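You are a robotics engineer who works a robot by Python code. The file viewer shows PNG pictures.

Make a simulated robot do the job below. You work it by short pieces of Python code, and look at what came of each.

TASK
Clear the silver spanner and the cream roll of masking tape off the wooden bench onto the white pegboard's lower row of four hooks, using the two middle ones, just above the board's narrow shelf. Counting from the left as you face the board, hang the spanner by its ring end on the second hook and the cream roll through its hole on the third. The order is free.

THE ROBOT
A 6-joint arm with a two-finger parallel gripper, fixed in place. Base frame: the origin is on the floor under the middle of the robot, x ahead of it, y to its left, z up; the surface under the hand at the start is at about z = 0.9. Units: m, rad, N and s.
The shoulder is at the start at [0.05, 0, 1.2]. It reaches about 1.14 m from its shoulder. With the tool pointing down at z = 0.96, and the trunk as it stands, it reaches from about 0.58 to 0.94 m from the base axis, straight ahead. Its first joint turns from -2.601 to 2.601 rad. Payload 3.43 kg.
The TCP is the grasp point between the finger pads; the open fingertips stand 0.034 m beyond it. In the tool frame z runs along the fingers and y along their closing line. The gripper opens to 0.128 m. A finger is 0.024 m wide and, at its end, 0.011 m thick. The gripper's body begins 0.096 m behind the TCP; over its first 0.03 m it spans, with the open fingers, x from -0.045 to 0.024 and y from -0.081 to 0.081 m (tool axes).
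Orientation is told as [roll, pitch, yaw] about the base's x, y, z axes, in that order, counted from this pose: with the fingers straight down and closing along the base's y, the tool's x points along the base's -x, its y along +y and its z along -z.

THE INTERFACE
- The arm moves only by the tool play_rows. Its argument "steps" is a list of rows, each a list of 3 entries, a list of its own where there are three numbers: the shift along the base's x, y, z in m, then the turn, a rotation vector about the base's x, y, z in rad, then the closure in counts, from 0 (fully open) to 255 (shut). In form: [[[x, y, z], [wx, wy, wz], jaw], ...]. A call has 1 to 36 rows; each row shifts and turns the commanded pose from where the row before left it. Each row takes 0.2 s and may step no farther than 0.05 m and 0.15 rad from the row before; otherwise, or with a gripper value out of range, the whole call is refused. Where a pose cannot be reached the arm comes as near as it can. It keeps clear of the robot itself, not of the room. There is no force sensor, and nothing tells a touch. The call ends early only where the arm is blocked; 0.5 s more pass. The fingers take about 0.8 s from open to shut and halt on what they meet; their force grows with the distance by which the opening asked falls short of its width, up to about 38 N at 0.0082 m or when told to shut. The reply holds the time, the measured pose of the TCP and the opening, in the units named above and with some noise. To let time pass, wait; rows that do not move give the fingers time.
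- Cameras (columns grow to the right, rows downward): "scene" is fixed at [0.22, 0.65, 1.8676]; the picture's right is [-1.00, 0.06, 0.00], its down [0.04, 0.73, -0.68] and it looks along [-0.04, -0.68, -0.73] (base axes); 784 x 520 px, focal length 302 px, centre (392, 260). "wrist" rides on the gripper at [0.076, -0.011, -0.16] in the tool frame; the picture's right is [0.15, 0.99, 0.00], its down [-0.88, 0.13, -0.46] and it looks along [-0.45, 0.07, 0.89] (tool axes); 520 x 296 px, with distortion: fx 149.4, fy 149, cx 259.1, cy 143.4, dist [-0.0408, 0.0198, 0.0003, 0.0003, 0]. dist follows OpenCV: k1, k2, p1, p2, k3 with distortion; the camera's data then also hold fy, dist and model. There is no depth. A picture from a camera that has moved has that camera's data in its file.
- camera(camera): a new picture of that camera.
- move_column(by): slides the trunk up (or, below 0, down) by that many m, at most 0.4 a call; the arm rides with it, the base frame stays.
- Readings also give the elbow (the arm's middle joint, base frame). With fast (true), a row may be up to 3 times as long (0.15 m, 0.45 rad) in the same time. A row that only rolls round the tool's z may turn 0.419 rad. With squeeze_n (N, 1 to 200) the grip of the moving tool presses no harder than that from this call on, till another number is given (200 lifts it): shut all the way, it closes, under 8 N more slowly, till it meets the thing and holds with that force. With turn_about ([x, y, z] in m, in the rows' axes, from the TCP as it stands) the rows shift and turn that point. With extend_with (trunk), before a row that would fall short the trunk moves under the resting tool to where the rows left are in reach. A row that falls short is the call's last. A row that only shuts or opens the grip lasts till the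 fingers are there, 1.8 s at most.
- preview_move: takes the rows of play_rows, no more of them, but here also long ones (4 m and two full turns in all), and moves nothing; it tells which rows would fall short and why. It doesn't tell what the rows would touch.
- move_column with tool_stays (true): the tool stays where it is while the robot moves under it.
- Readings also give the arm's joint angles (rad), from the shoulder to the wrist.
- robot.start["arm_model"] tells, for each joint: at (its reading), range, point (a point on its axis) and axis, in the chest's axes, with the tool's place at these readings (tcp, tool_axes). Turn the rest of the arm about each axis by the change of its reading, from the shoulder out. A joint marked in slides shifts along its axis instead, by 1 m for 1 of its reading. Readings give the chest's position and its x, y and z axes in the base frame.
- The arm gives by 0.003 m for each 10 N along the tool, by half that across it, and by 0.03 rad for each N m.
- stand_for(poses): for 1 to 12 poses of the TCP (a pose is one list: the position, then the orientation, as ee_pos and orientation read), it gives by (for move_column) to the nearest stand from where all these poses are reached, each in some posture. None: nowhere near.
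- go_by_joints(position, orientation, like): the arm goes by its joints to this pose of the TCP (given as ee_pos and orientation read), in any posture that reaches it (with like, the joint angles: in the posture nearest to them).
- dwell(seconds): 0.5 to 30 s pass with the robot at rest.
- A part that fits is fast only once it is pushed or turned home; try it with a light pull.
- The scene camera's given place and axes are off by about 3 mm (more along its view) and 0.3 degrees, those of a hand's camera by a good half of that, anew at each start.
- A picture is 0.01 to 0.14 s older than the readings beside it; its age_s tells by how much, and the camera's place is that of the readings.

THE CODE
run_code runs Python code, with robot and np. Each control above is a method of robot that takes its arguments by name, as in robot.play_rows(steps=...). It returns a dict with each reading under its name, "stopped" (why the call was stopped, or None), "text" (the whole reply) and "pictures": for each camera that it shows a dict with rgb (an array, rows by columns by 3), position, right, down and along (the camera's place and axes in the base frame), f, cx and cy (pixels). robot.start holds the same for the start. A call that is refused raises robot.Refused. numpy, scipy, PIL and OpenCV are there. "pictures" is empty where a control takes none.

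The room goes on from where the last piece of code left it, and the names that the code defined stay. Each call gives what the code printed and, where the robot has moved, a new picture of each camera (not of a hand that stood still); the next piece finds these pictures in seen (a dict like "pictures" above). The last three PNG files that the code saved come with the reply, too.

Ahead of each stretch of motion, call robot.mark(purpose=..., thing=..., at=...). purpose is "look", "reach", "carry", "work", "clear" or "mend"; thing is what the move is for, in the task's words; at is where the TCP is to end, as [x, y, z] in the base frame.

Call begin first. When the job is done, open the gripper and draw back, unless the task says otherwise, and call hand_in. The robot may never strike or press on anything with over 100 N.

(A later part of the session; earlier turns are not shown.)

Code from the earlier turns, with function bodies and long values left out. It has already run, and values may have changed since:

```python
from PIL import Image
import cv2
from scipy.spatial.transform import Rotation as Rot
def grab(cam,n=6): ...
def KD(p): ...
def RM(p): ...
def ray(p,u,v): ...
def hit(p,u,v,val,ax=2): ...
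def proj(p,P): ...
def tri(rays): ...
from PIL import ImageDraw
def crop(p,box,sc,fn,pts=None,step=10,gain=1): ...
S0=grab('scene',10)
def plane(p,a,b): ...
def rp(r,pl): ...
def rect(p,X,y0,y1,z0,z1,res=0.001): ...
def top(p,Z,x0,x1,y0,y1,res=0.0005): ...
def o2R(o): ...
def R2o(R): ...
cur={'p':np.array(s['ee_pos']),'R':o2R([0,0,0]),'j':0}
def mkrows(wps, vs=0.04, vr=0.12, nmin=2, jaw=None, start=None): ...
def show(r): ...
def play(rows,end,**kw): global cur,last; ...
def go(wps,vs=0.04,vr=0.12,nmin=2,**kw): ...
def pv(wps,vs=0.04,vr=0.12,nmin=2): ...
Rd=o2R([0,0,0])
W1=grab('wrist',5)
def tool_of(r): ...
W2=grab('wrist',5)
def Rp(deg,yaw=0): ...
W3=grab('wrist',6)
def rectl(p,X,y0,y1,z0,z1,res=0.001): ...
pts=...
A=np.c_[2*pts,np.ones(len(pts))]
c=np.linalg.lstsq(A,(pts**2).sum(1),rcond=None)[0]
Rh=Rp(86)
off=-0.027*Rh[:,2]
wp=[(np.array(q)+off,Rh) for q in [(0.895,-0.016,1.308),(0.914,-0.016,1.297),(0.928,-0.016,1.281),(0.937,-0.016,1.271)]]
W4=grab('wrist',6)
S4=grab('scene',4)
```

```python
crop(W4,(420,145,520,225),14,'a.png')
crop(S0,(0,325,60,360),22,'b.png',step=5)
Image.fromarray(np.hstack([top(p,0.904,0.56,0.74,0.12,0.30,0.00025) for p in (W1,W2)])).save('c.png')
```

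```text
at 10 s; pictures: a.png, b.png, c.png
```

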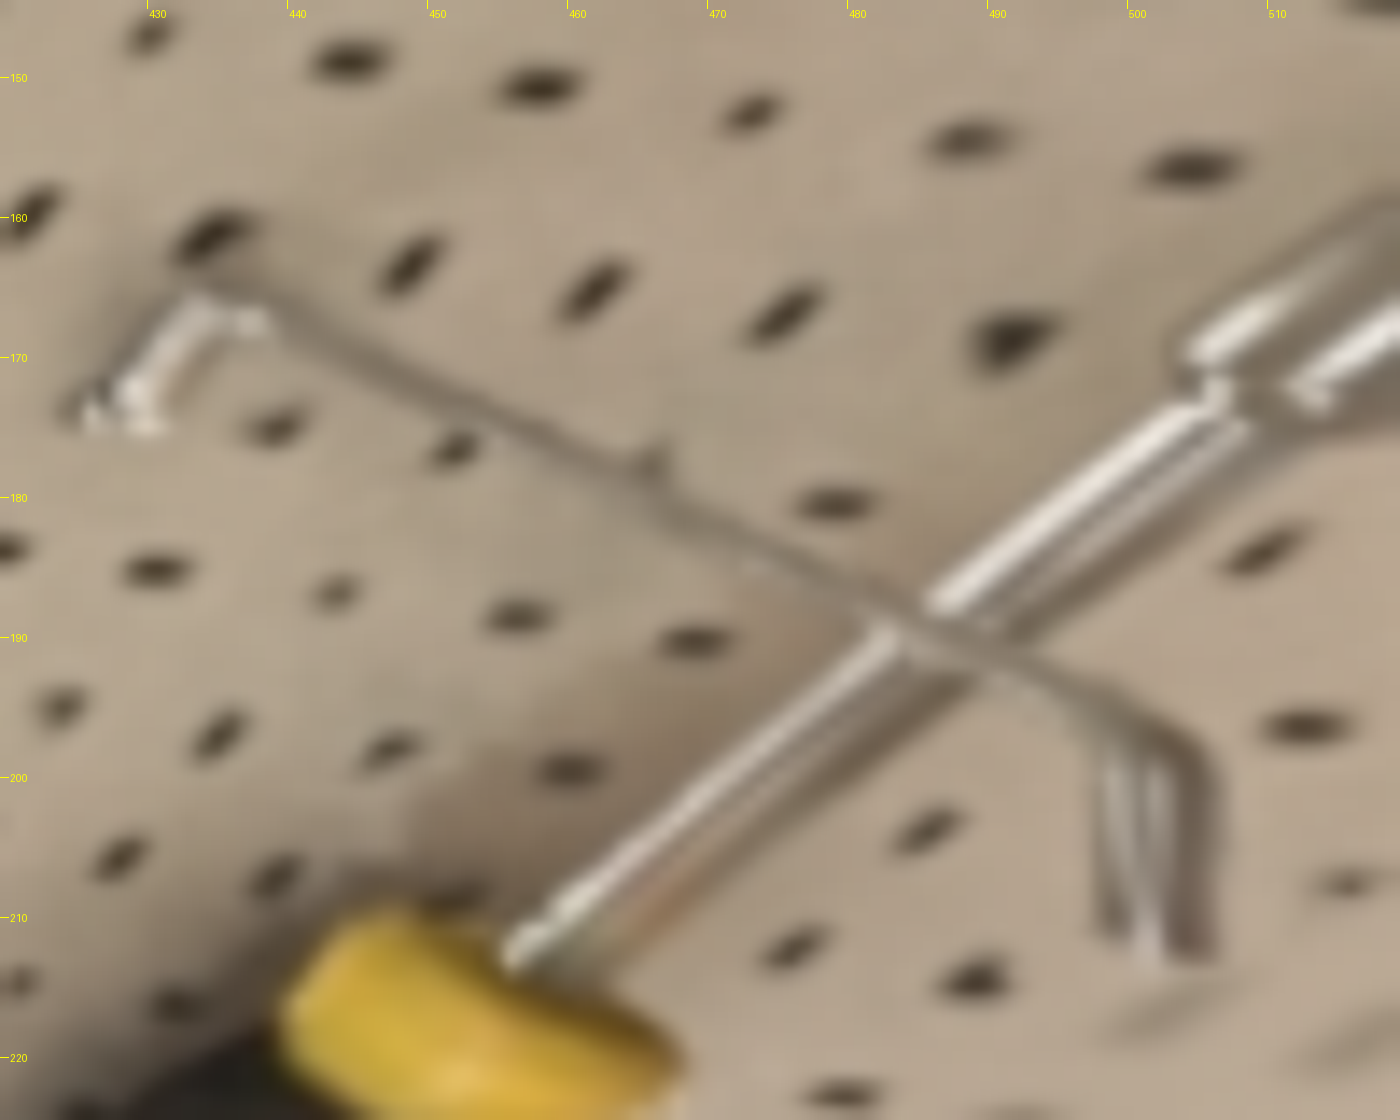

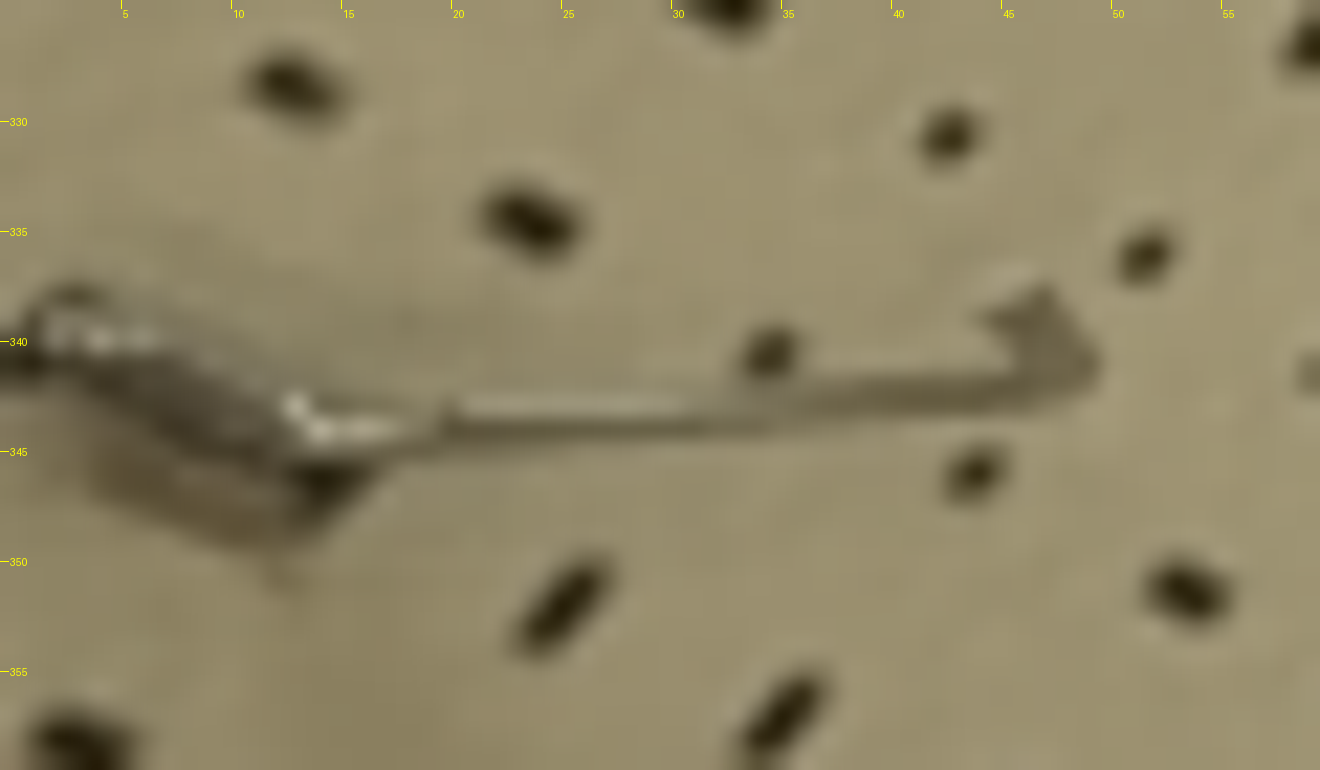

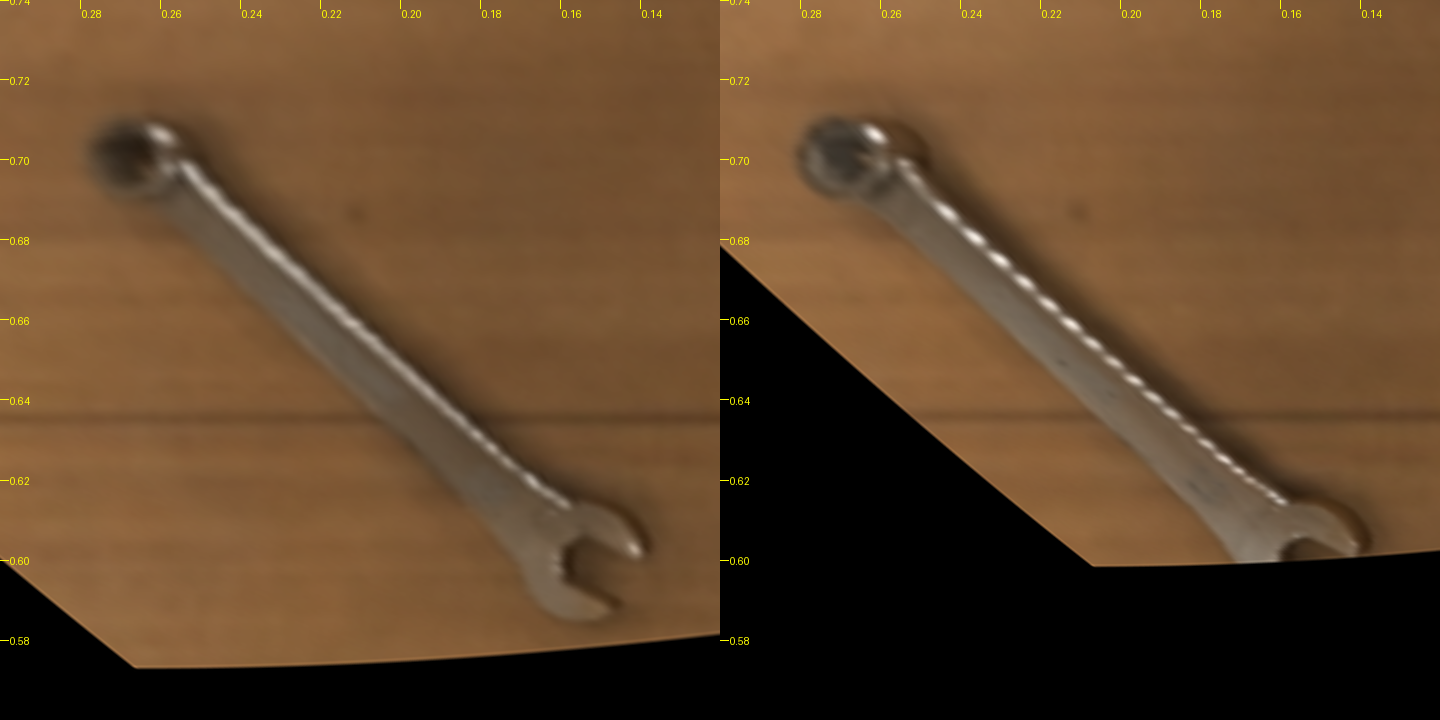

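```python
print('tip2',tri([ray(W4,502,212.5),ray(S0,45.5,338.2)]),tri([ray(W4,502,212.5),ray(S0,45.5,338.2),ray(W3,429,151)]))
print('bend2',tri([ray(W4,502,198.7),ray(S0,47.8,341.7)]),tri([ray(W4,502,198.7),ray(S0,47.8,341.7),ray(W3,429.3,141.3)]))
print('base2',tri([ray(W4,435,166.5),ray(S0,13.5,344)]),tri([ray(W4,435,166.5),ray(S0,13.5,344),ray(W3,397,128.3)]))
for q in [(435,166.5),(450,173.3),(470,182.5),(490,192),(502,198.7),(502,212.5),(498,211.5),(506,213.3)]: print(q,hit(W4,*q,0.3105,1))
crop(W4,(200,0,520,80),5,'a.png',step=20)
crop(W3,(200,0,520,80),5,'b.png',step=20)
Image.fromarray(np.vstack([rectl(p,0.972,-0.2,0.5,1.08,1.36,0.0005) for p in (W3,W4)])).save('c.png')
```

```text
tip2 (array([0.8899, 0.3111, 1.323 ]), [0.0004, 0.0004]) (array([0.89  , 0.3109, 1.3234]), [0.0008, 0.0, 0.0008])
bend2 (array([0.8977, 0.3105, 1.3075]), [0.0012, 0.0012]) (array([0.898 , 0.3102, 1.3074]), [0.0014, 0.001, 0.0005])
base2 (array([0.9681, 0.3094, 1.3037]), [0.0012, 0.0012]) (array([0.9682, 0.3093, 1.3037]), [0.0013, 0.0011, 0.0002])
(435, 166.5) [0.968  0.3105 1.3029]
(450, 173.3) [0.947  0.3105 1.3029]
(470, 182.5) [0.9244 0.3105 1.3033]
(490, 192) [0.9065 0.3105 1.3045]
(502, 198.7) [0.8969 0.3105 1.3064]
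(502, 212.5) [0.8894 0.3105 1.3224]
(498, 211.5) [0.8916 0.3105 1.3235]
(506, 213.3) [0.8874 0.3105 1.3212]
at 10 s; pictures: a.png, b.png, c.png
```

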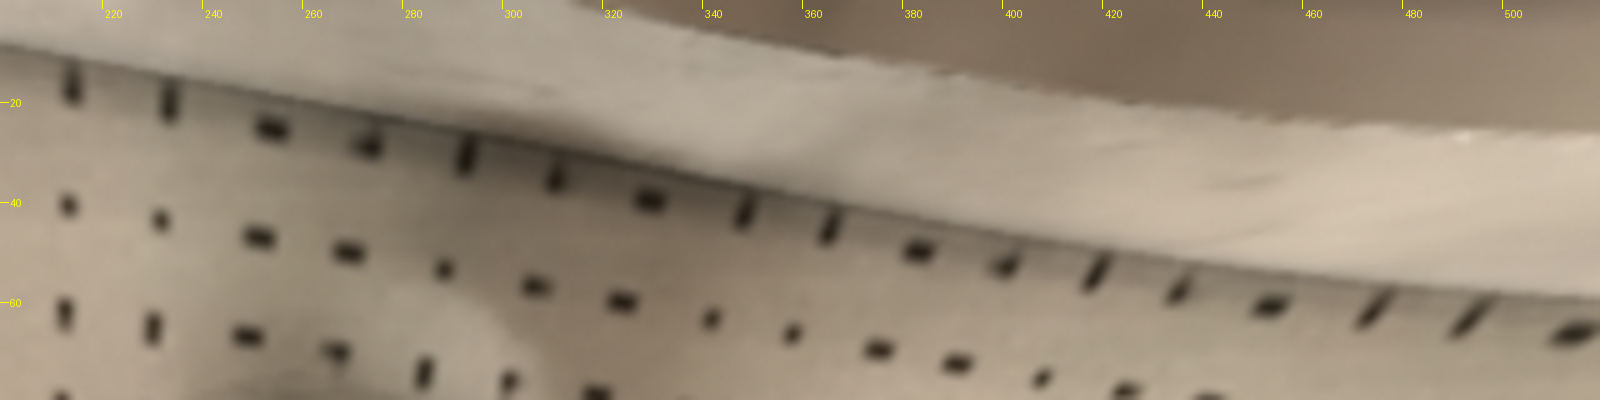

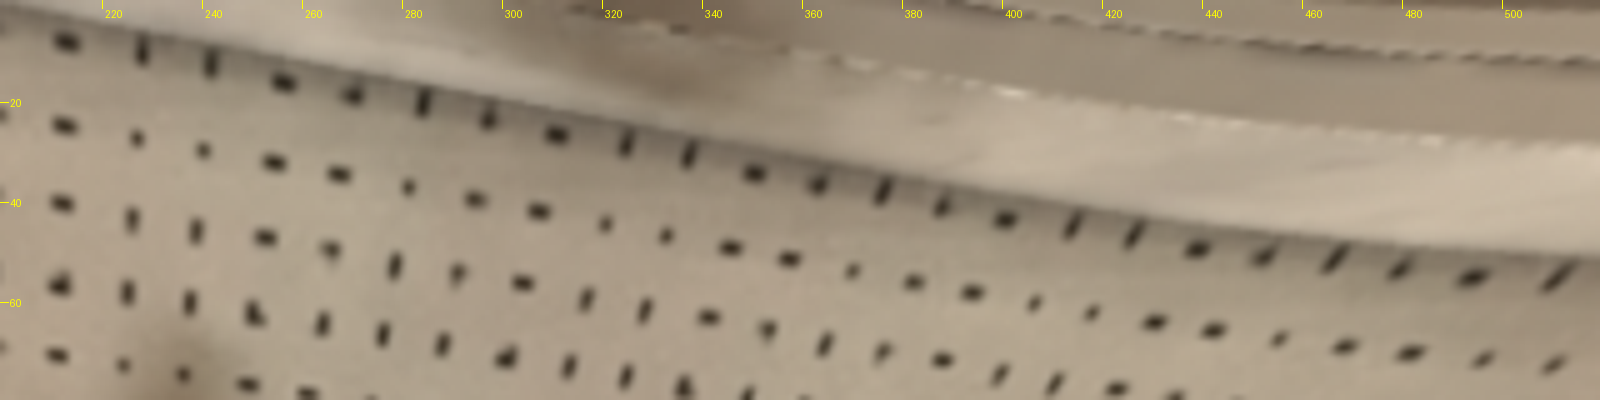

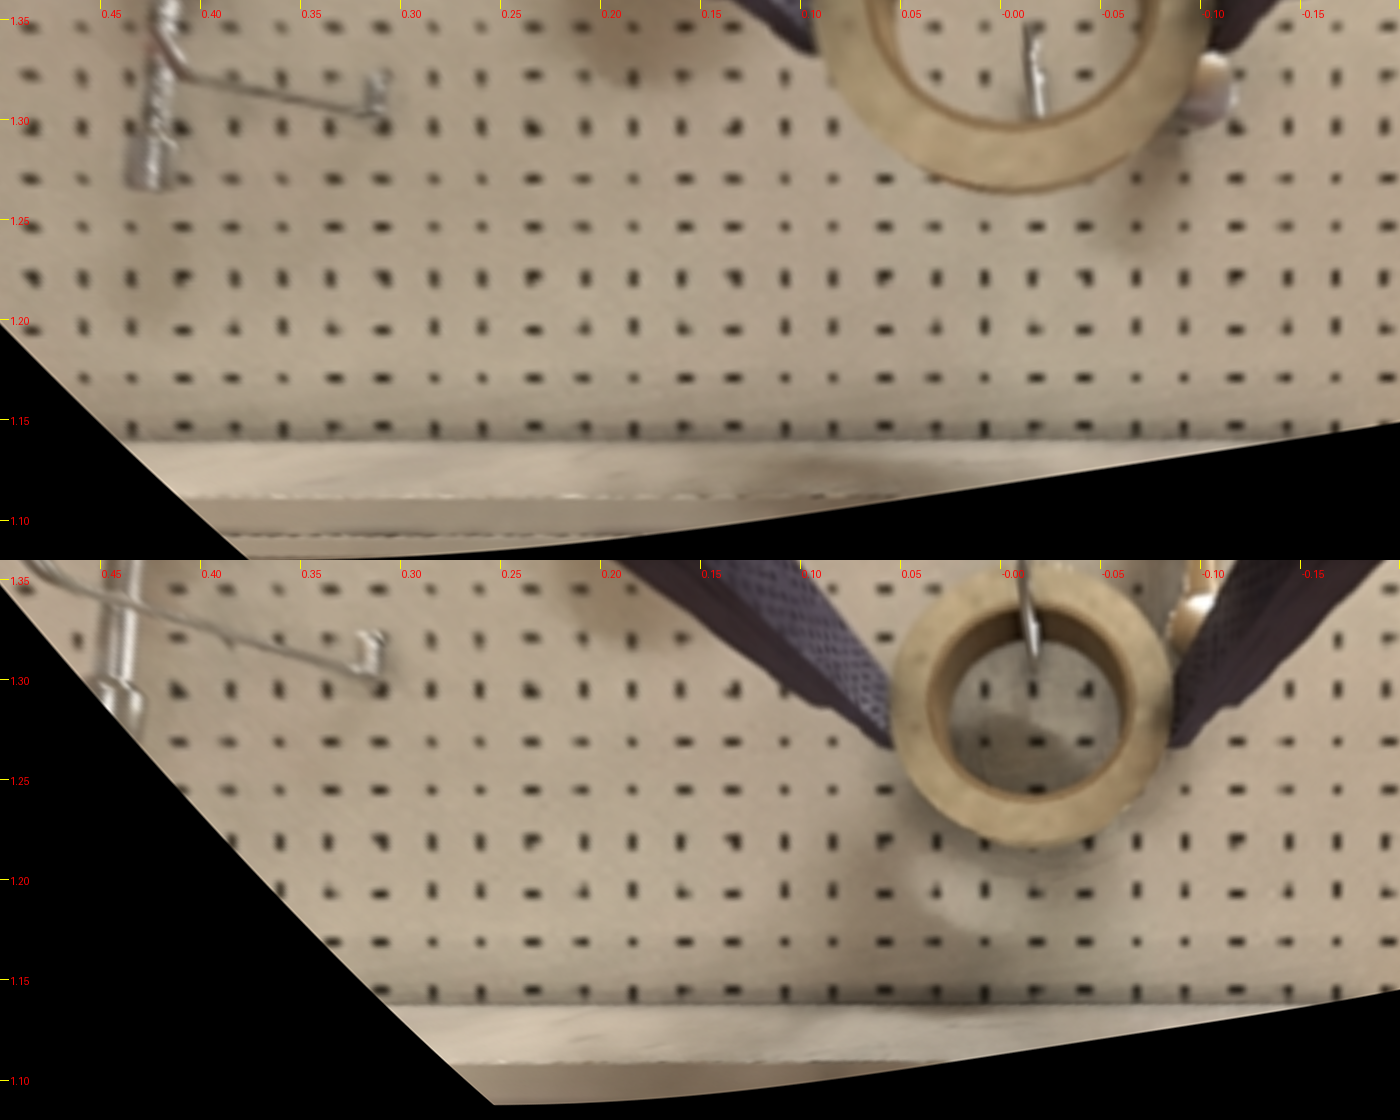

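```python
rows=[[[0,0,-0.0022],[0,0,0],255]]
robot.mark(purpose='clear',thing='cream roll of masking tape',at=[0.83,-0.016,1.272])
rows=[[[0,0,-0.0022],[0,0,0],255],[[0,0,0],[0,0,0],0]]
e=dict(cur);e['p']=cur['p']+[0,0,-0.0022];e['j']=0
play(rows,e)
W5=grab('wrist',6); S5=grab('scene',4)
print(W5['position'])
crop(W5,(180,60,340,190),8,'a.png')
crop(S5,(80,190,200,290),9,'b.png')
```

```text
{'t': 11.2, 'stopped': None, 'ee_pos': [0.9091, -0.016, 1.2715], 'orientation': [-0.021, -1.497, 0.024], 'opening': 0.1281, 'joint angles': [0.028, 1.716, 0.0, 0.099, 0.134, -0.218, -0.136], 'chest position': [0.0001, 0.0002, 1.1993]}
err [-0.001   0.      0.0008] [-0.0016  0.004   0.0031]
[ 0.7445 -0.0295  1.2073]
at 11 s; pictures: scene, wrist, a.png, b.png
```

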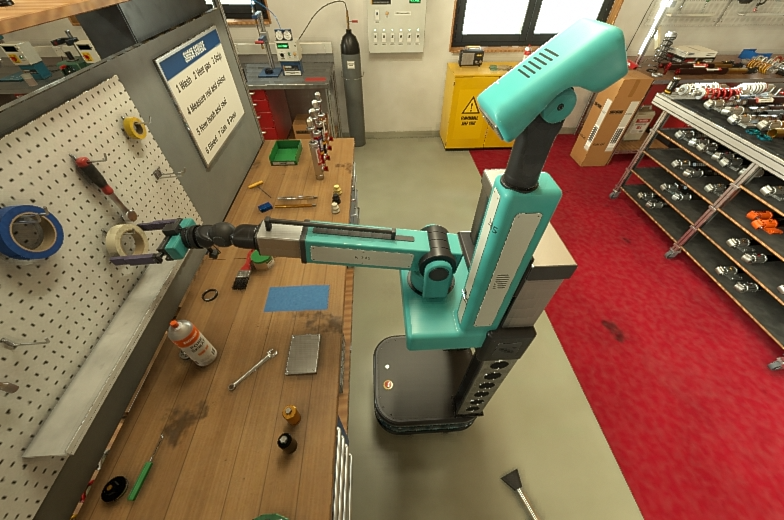

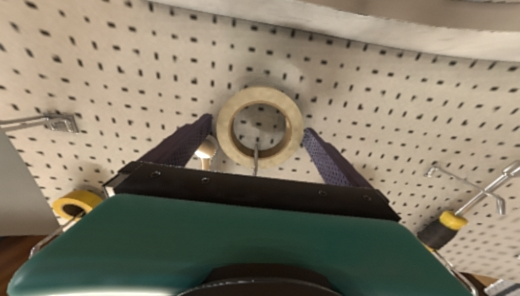

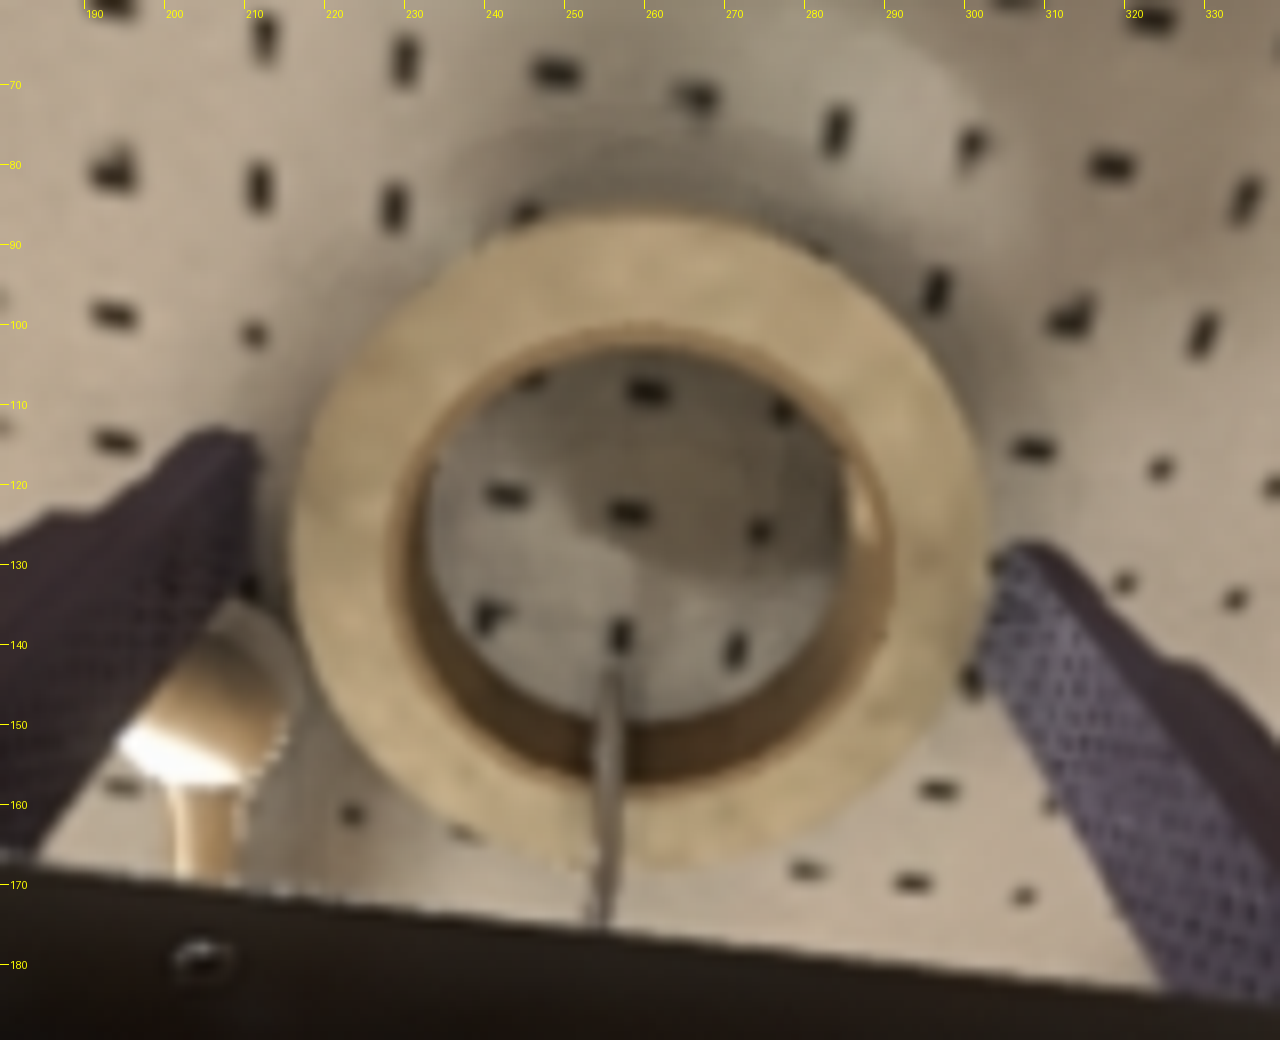

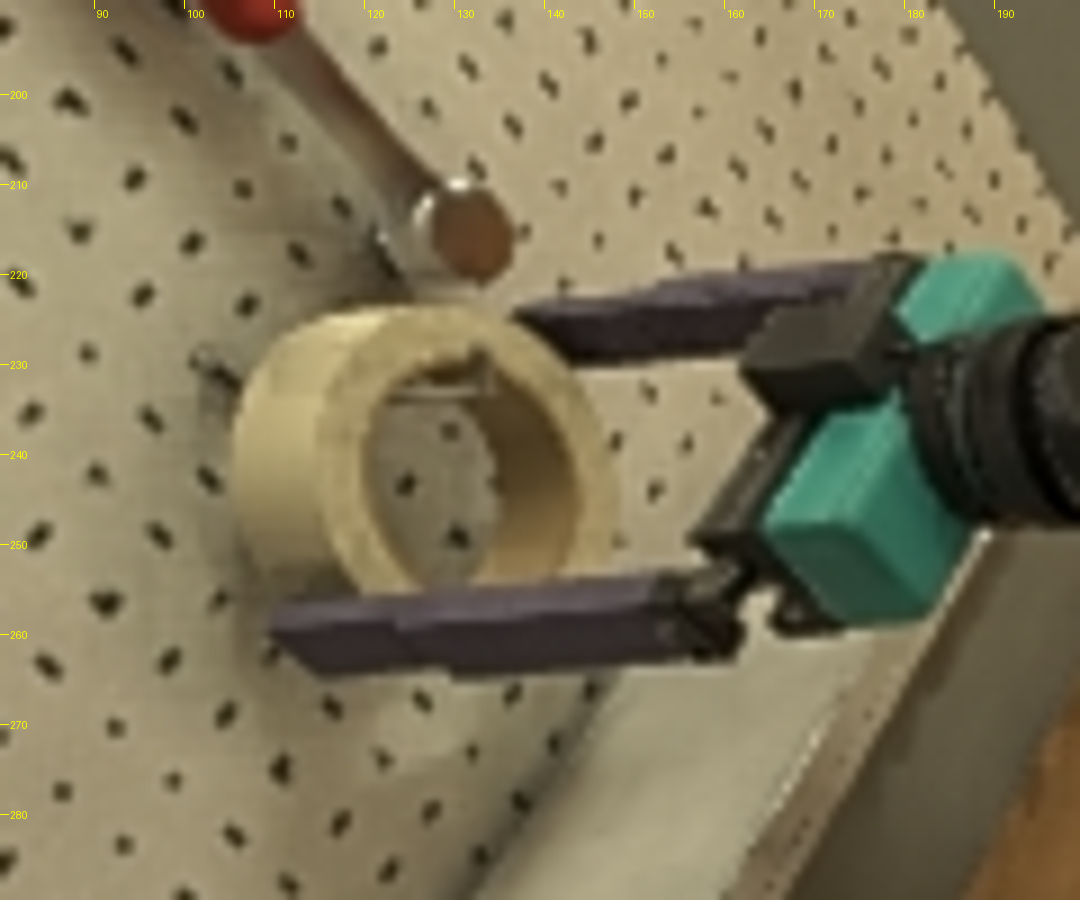

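```python
Rs=Rp(0,47.6)
wp=[([0.835,-0.016,1.272],Rh,0),([0.775,0.03,1.24],Rp(68,8),30),([0.705,0.14,1.12],Rp(28,30),110),([0.672,0.222,1.02],Rp(3,46),160),([0.6675,0.2325,0.975],Rs,165)]
pv(wp,0.042,0.125)
rows,e=mkrows(wp,0.042,0.125)
def trace(rows,st=None):
    st=st or cur;p=st['p'].copy();R=st['R'].copy();out=[]
    for a,b,j in rows:
        p=p+a;R=Rot.from_rotvec(b).as_matrix()@R;out.append((p.copy(),R.copy(),j))
    return out
for p,R,j in trace(rows):
    w=0.064*(1-j/255)+0.02
    pts=[p+R@np.array([x,y,z]) for x,y,z in [(0,w,.034),(0,-w,.034),(-.045,.09,-.096),(-.045,-.09,-.096),(.11,-.011,-.14)]]
    dc=min(np.hypot(max(0,np.hypot(q[0]-.829,q[1]-.15)-.035),max(0,q[2]-1.12)) for q in pts)
    print(p,j,round(np.linalg.norm(p-0.246*R[:,2]-[0.05,0,1.2]),3),round(dc,3))
```

```text
18 rows
would fall short: row 5 (row 5: joint 3 at its end (1 is at the shoulder); short by 0.023 m and 0.087 rad; another posture of the arm reaches the last pose; with extend_with the robot looks for a place from which the rows are in reach)
[ 0.8908 -0.016   1.2714] 0 0.602 0.17
[ 0.8561 -0.016   1.2719] 0 0.568 0.164
[ 0.8244 -0.0144  1.271 ] 4 0.539 0.155
[0.8005 0.0008 1.261 ] 15 0.524 0.137
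[0.7816 0.0222 1.246 ] 26 0.517 0.116
[0.7665 0.0397 1.2316] 37 0.517 0.098
[0.7535 0.0563 1.2156] 50 0.52 0.082
[0.7419 0.073  1.198 ] 62 0.527 0.072
[0.7315 0.0898 1.179 ] 74 0.537 0.071
[0.7219 0.1069 1.1589] 87 0.549 0.077
[0.7128 0.1244 1.1382] 99 0.564 0.066
[0.7038 0.1424 1.1172] 112 0.579 0.061
[0.6948 0.163  1.0964] 123 0.594 0.062
[0.6862 0.185  1.0748] 135 0.612 0.07
[0.6785 0.2054 1.0506] 147 0.63 0.049
[0.6724 0.2211 1.0223] 159 0.651 0.039
[0.6689 0.2293 0.9924] 163 0.657 0.047
[0.6675 0.2325 0.975 ] 165 0.66 0.05
at 11 s; pictures: scene, wrist
```

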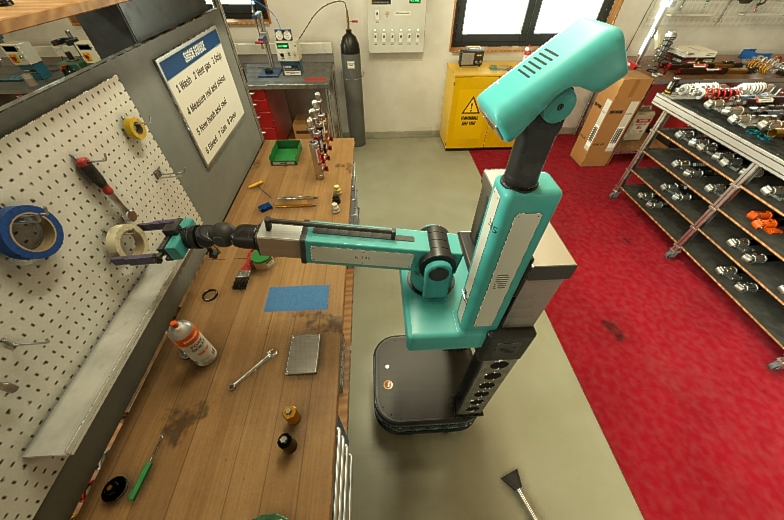

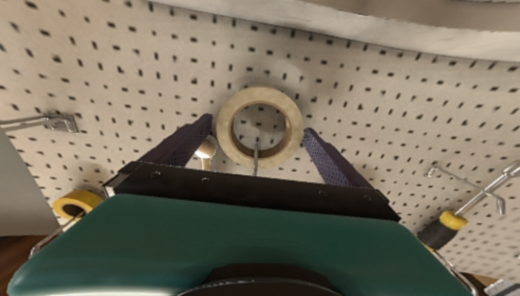

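```python
wp=[([0.84,-0.016,1.272],Rp(84),0),([0.782,0.03,1.24],Rp(58,5),30),([0.70,0.14,1.125],Rp(22,28),110),([0.669,0.224,1.02],Rp(2,46),160),([0.6675,0.2325,0.975],Rs,165)]
rows,e=mkrows(wp,0.042,0.125)
txt=robot.preview_move(steps=rows)['text'];print(txt,len(rows))
if 'every row' in txt:
    robot.mark(purpose='reach',thing='silver spanner',at=[0.6675,0.2325,0.934])
    play(rows,e)
    W6=grab('wrist',8); S6=grab('scene',4)
    print(W6['position'])
    crop(W6,(200,10,320,180),8,'a.png')
    Image.fromarray(top(W6,0.904,0.56,0.74,0.12,0.30,0.0002)).save('b.png')
    crop(S6,(80,190,200,290),7,'c.png')
```

```text
every row is in reach 18
{'t': 15.3, 'stopped': None, 'ee_pos': [0.6668, 0.2321, 0.975], 'orientation': [0.0, 0.0, 0.83], 'opening': 0.0454, 'joint angles': [-0.361, 1.604, 0.0, 0.14, 0.0, -1.604, -0.469], 'chest position': [-0.0, 0.0003, 1.1993]}
err [-0.0007 -0.0004  0.    ] [ 0.      0.     -0.0008]
[0.6234 0.1674 1.1354]
at 15 s; pictures: scene, wrist, a.png, b.png, c.png
```

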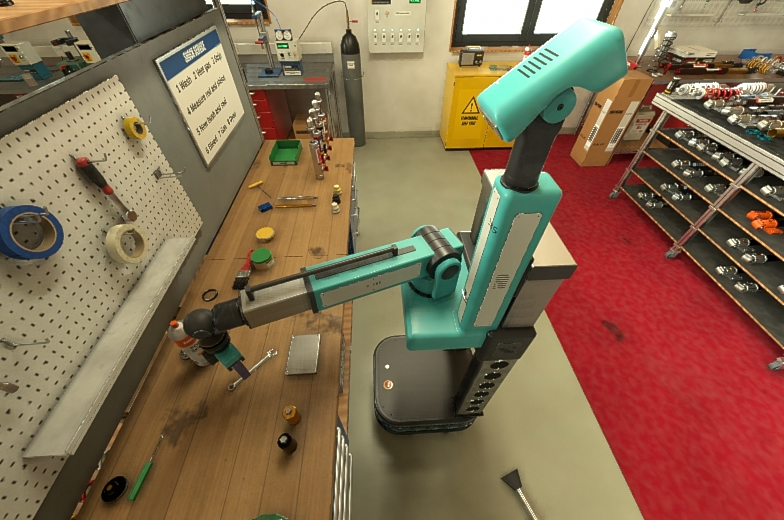

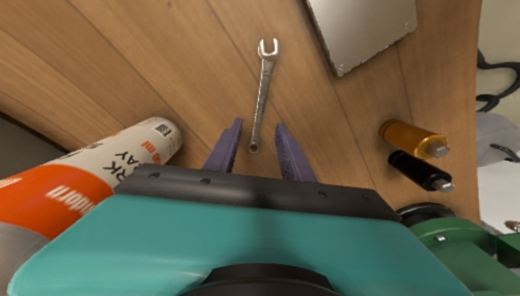

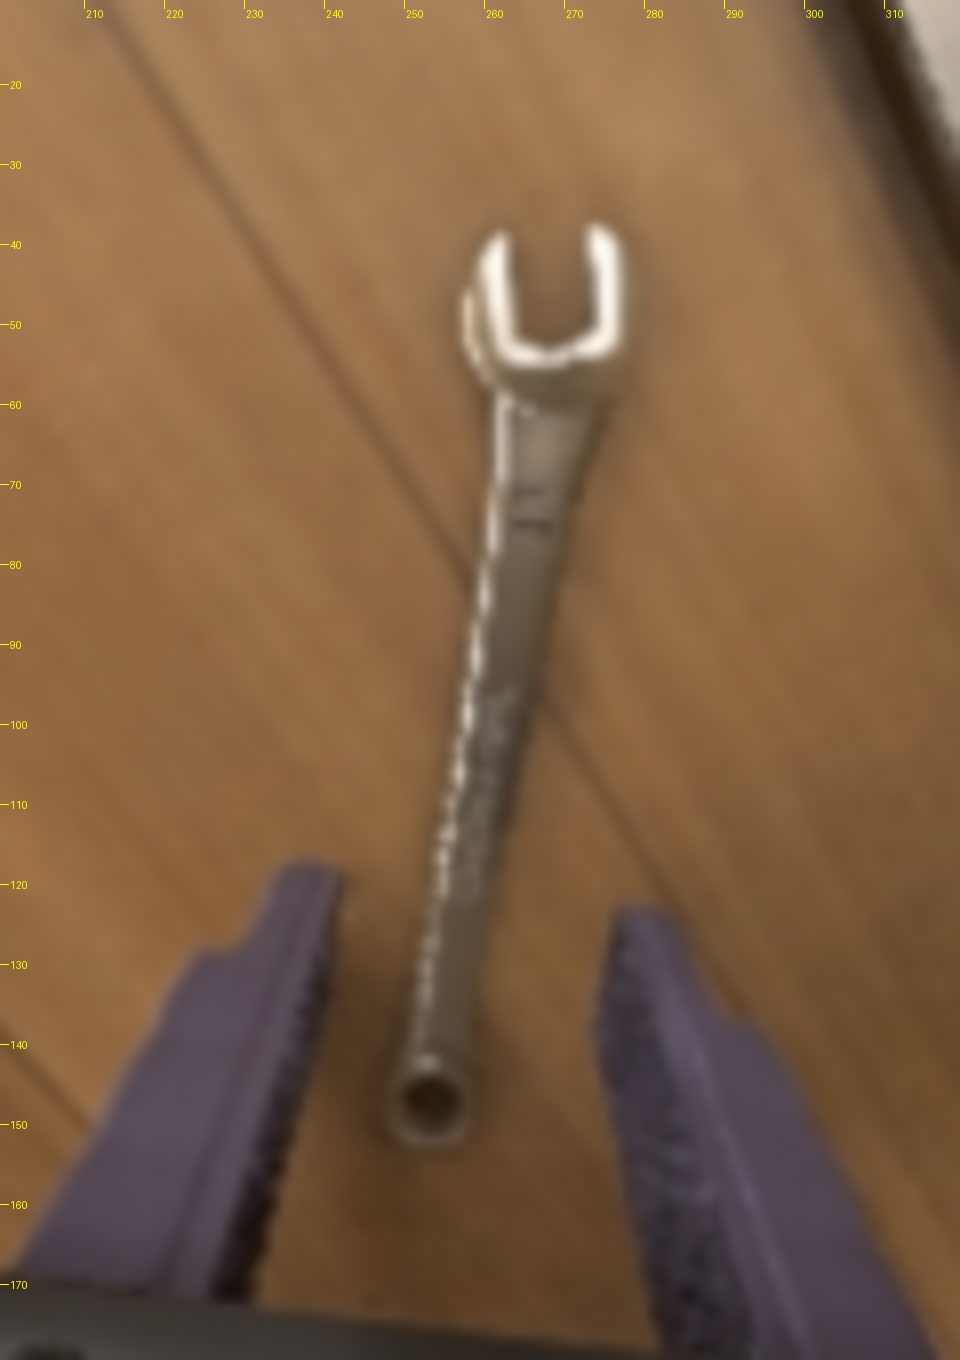

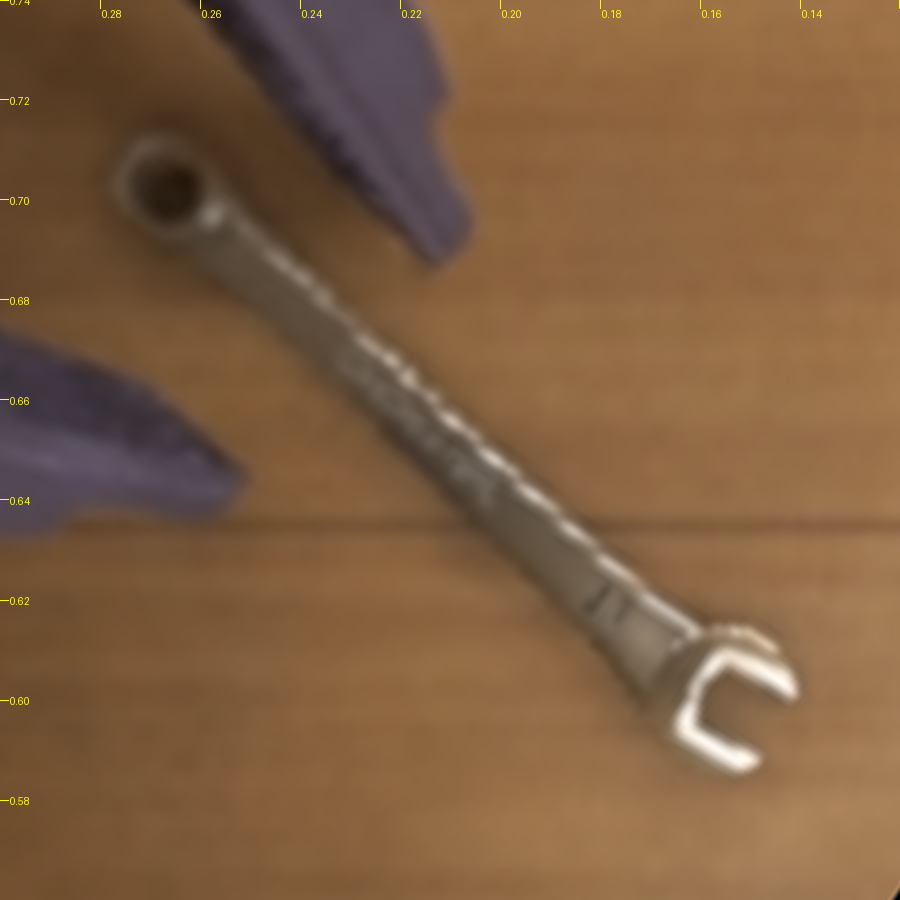

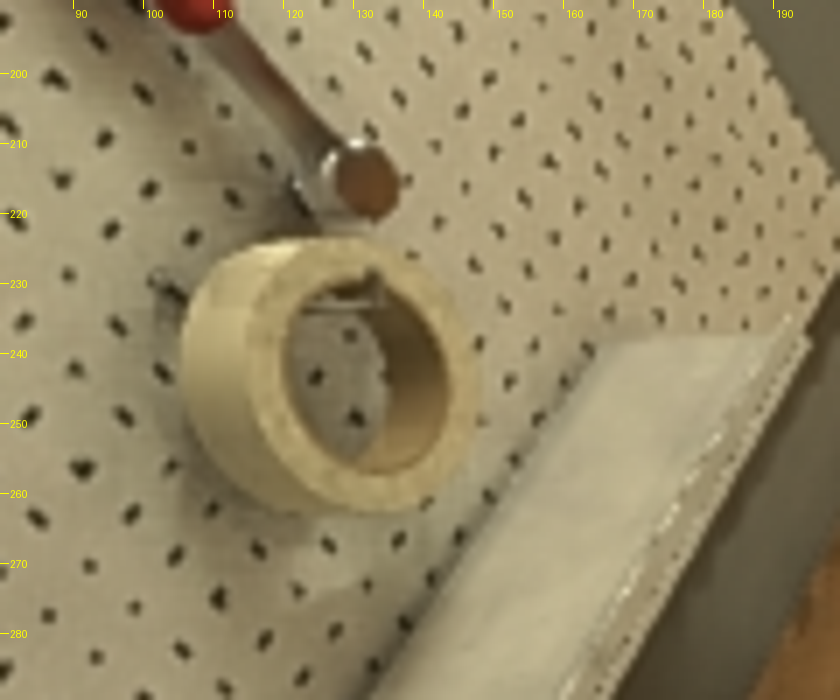

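```python
def rectg(p,O,ex,ey,a0,a1,b0,b1,res,lab=True,st=0.01):
    A,B=np.meshgrid(np.arange(a0,a1,res),np.arange(b0,b1,res))
    P=np.array(O)+A.reshape(-1,1)*np.array(ex)+B.reshape(-1,1)*np.array(ey)
    uv=proj(p,P).astype(np.float32)
    im=cv2.remap(p['rgb'],uv[:,0].reshape(A.shape),uv[:,1].reshape(A.shape),cv2.INTER_CUBIC)
    if not lab: return im
    im=Image.fromarray(im);d=ImageDraw.Draw(im)
    for a in np.arange(np.ceil(a0/st)*st,a1,st):
        u=(a-a0)/res; d.line([u,0,u,10],fill=(255,255,0)); d.text((u+2,10),'%d'%round(a*1000),fill=(255,255,0))
    for b in np.arange(np.ceil(b0/st)*st,b1,st):
        v=(b-b0)/res; d.line([0,v,10,v],fill=(255,255,0)); d.text((12,v-5),'%d'%round(b*1000),fill=(255,255,0))
    if b0<0<b1:
        for u in range(0,im.size[0],12): d.point([u,-b0/res],fill=(0,255,255))
    return np.array(im)
O=np.array([0.6675,0.2325,0.904])
Image.fromarray(np.vstack([rectg(p,O,Rs[:,0],Rs[:,1],-0.07,0.125,-0.022,0.022,0.000125) for p in (W6,W2,W1)])).save('a.png')
def hp(im):
    g=im.astype(np.float32).mean(2);return cv2.GaussianBlur(g,(0,0),1.5)/cv2.GaussianBlur(g,(0,0),12)-1
Image.fromarray(np.hstack([(hp(top(p,0.899,0.56,0.80,0.05,0.3,0.0005))*1500+128).clip(0,255).astype(np.uint8) for p in (W6,W2,W1)])).save('b.png')
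crop(W6,(235,125,275,165),25,'c.png',step=5,gain=1.5)
```

```text
code18:19: RuntimeWarning: invalid value encountered in divide
  g=im.astype(np.float32).mean(2);return cv2.GaussianBlur(g,(0,0),1.5)/cv2.GaussianBlur(g,(0,0),12)-1
code18:20: RuntimeWarning: invalid value encountered in cast
  Image.fromarray(np.hstack([(hp(top(p,0.899,0.56,0.80,0.05,0.3,0.0005))*1500+128).clip(0,255).astype(np.uint8) for p in (W6,W2,W1)])).save('b.png')
at 15 s; pictures: a.png, b.png, c.png
```

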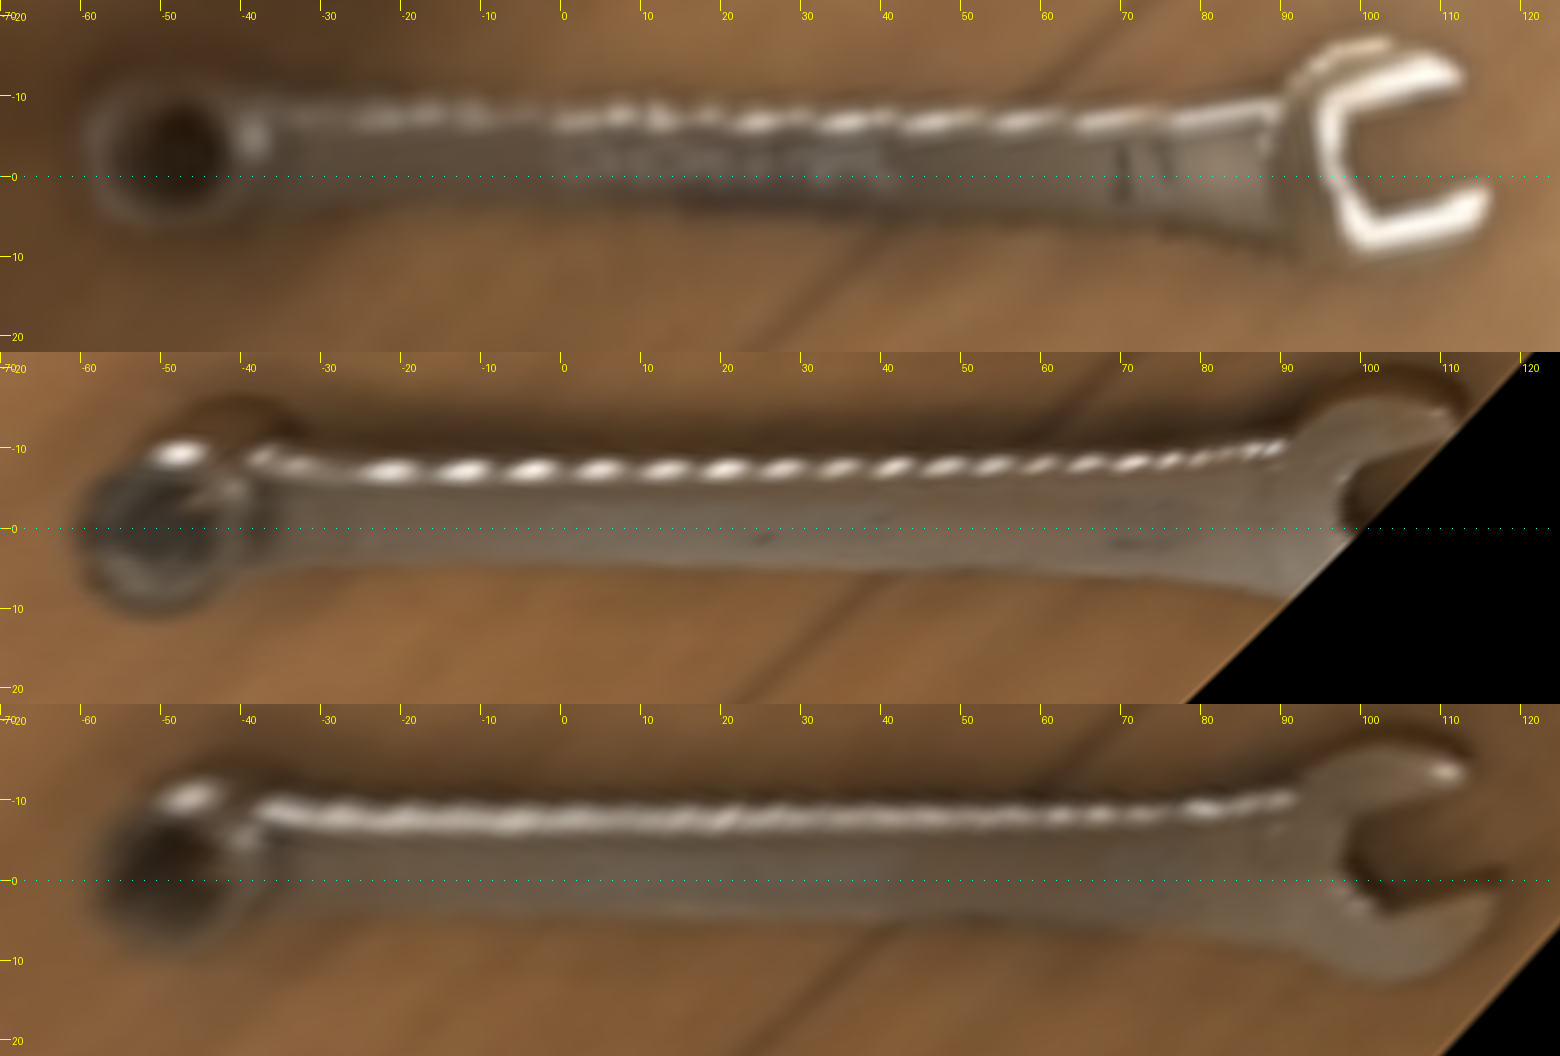

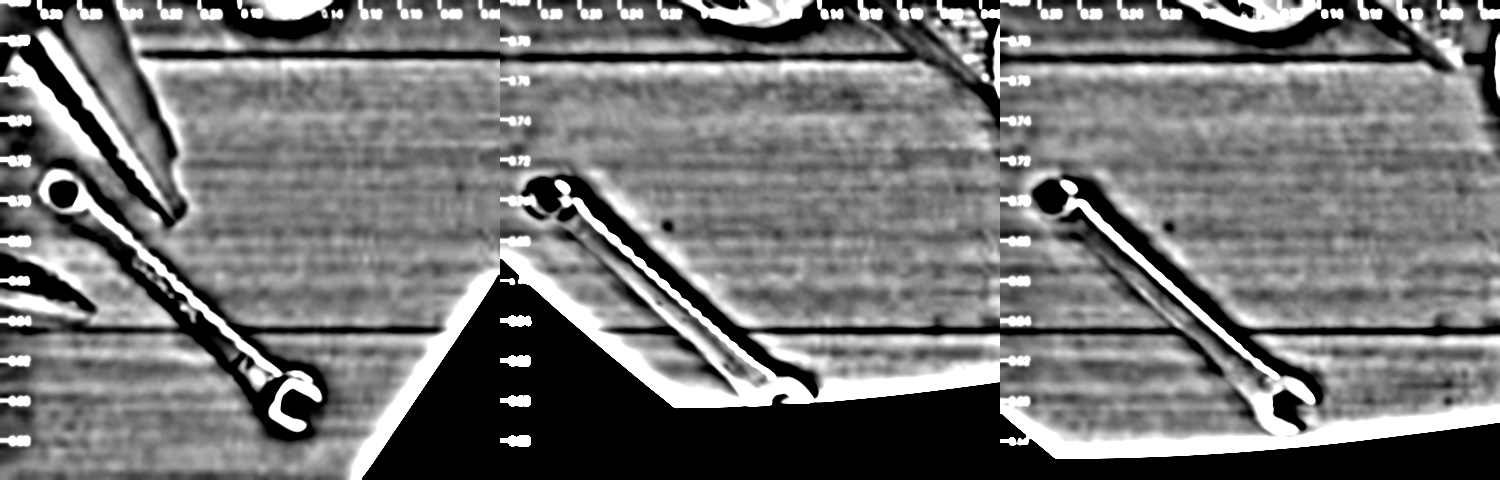

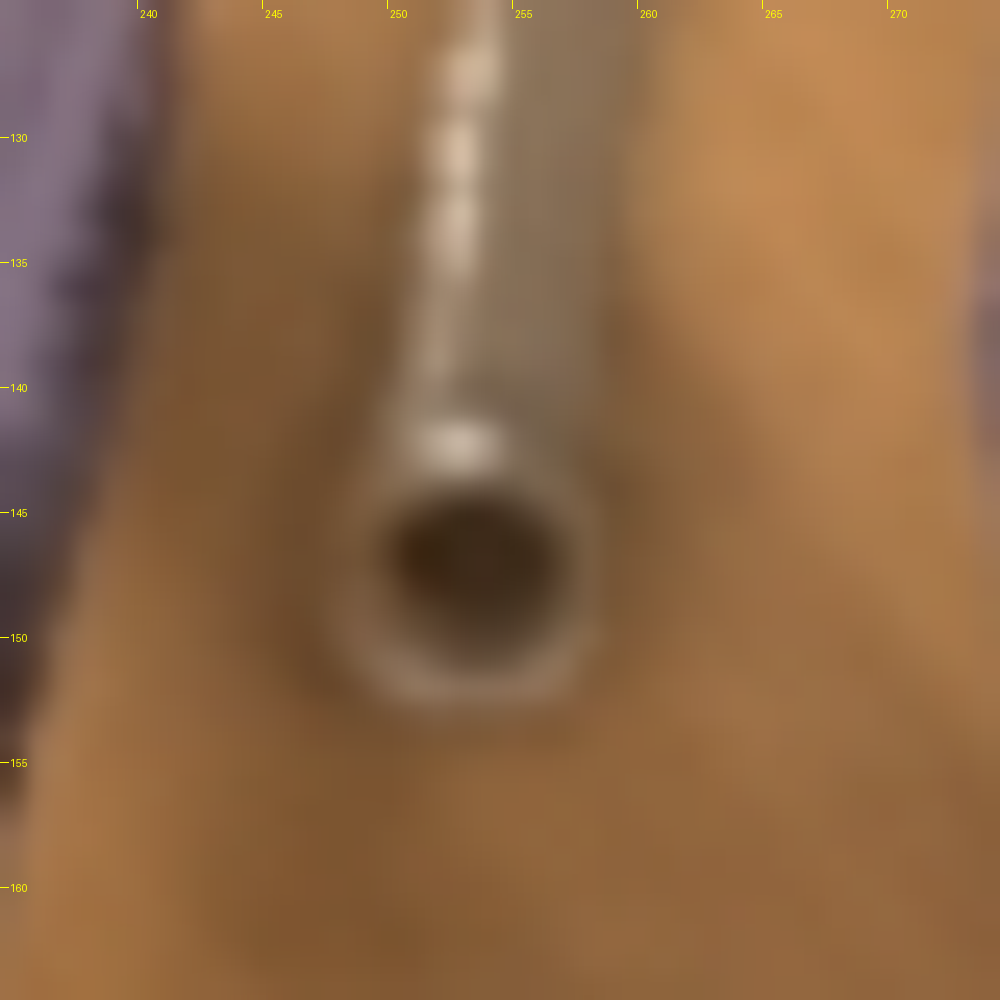

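```python
crop(W6,(225,108,295,148),20,'a.png',step=5,gain=1.4)
for q in [(242.3,118.2),(276.3,122.8),(241.3,133),(273.5,137.5)]:
    print(q,Rs.T@(hit(W6,*q,0.941)-O))
Image.fromarray(rectg(W6,O+[0,0,0.037],Rs[:,0],Rs[:,1],-0.06,0.03,-0.045,0.045,0.0001)).save('b.png')
```

```text
(242.3, 118.2) [ 0.0142 -0.0248 -0.037 ]
(276.3, 122.8) [ 0.0145  0.0218 -0.037 ]
(241.3, 133) [-0.0076 -0.024  -0.037 ]
(273.5, 137.5) [-0.0078  0.0222 -0.037 ]
at 15 s; pictures: a.png, b.png
```

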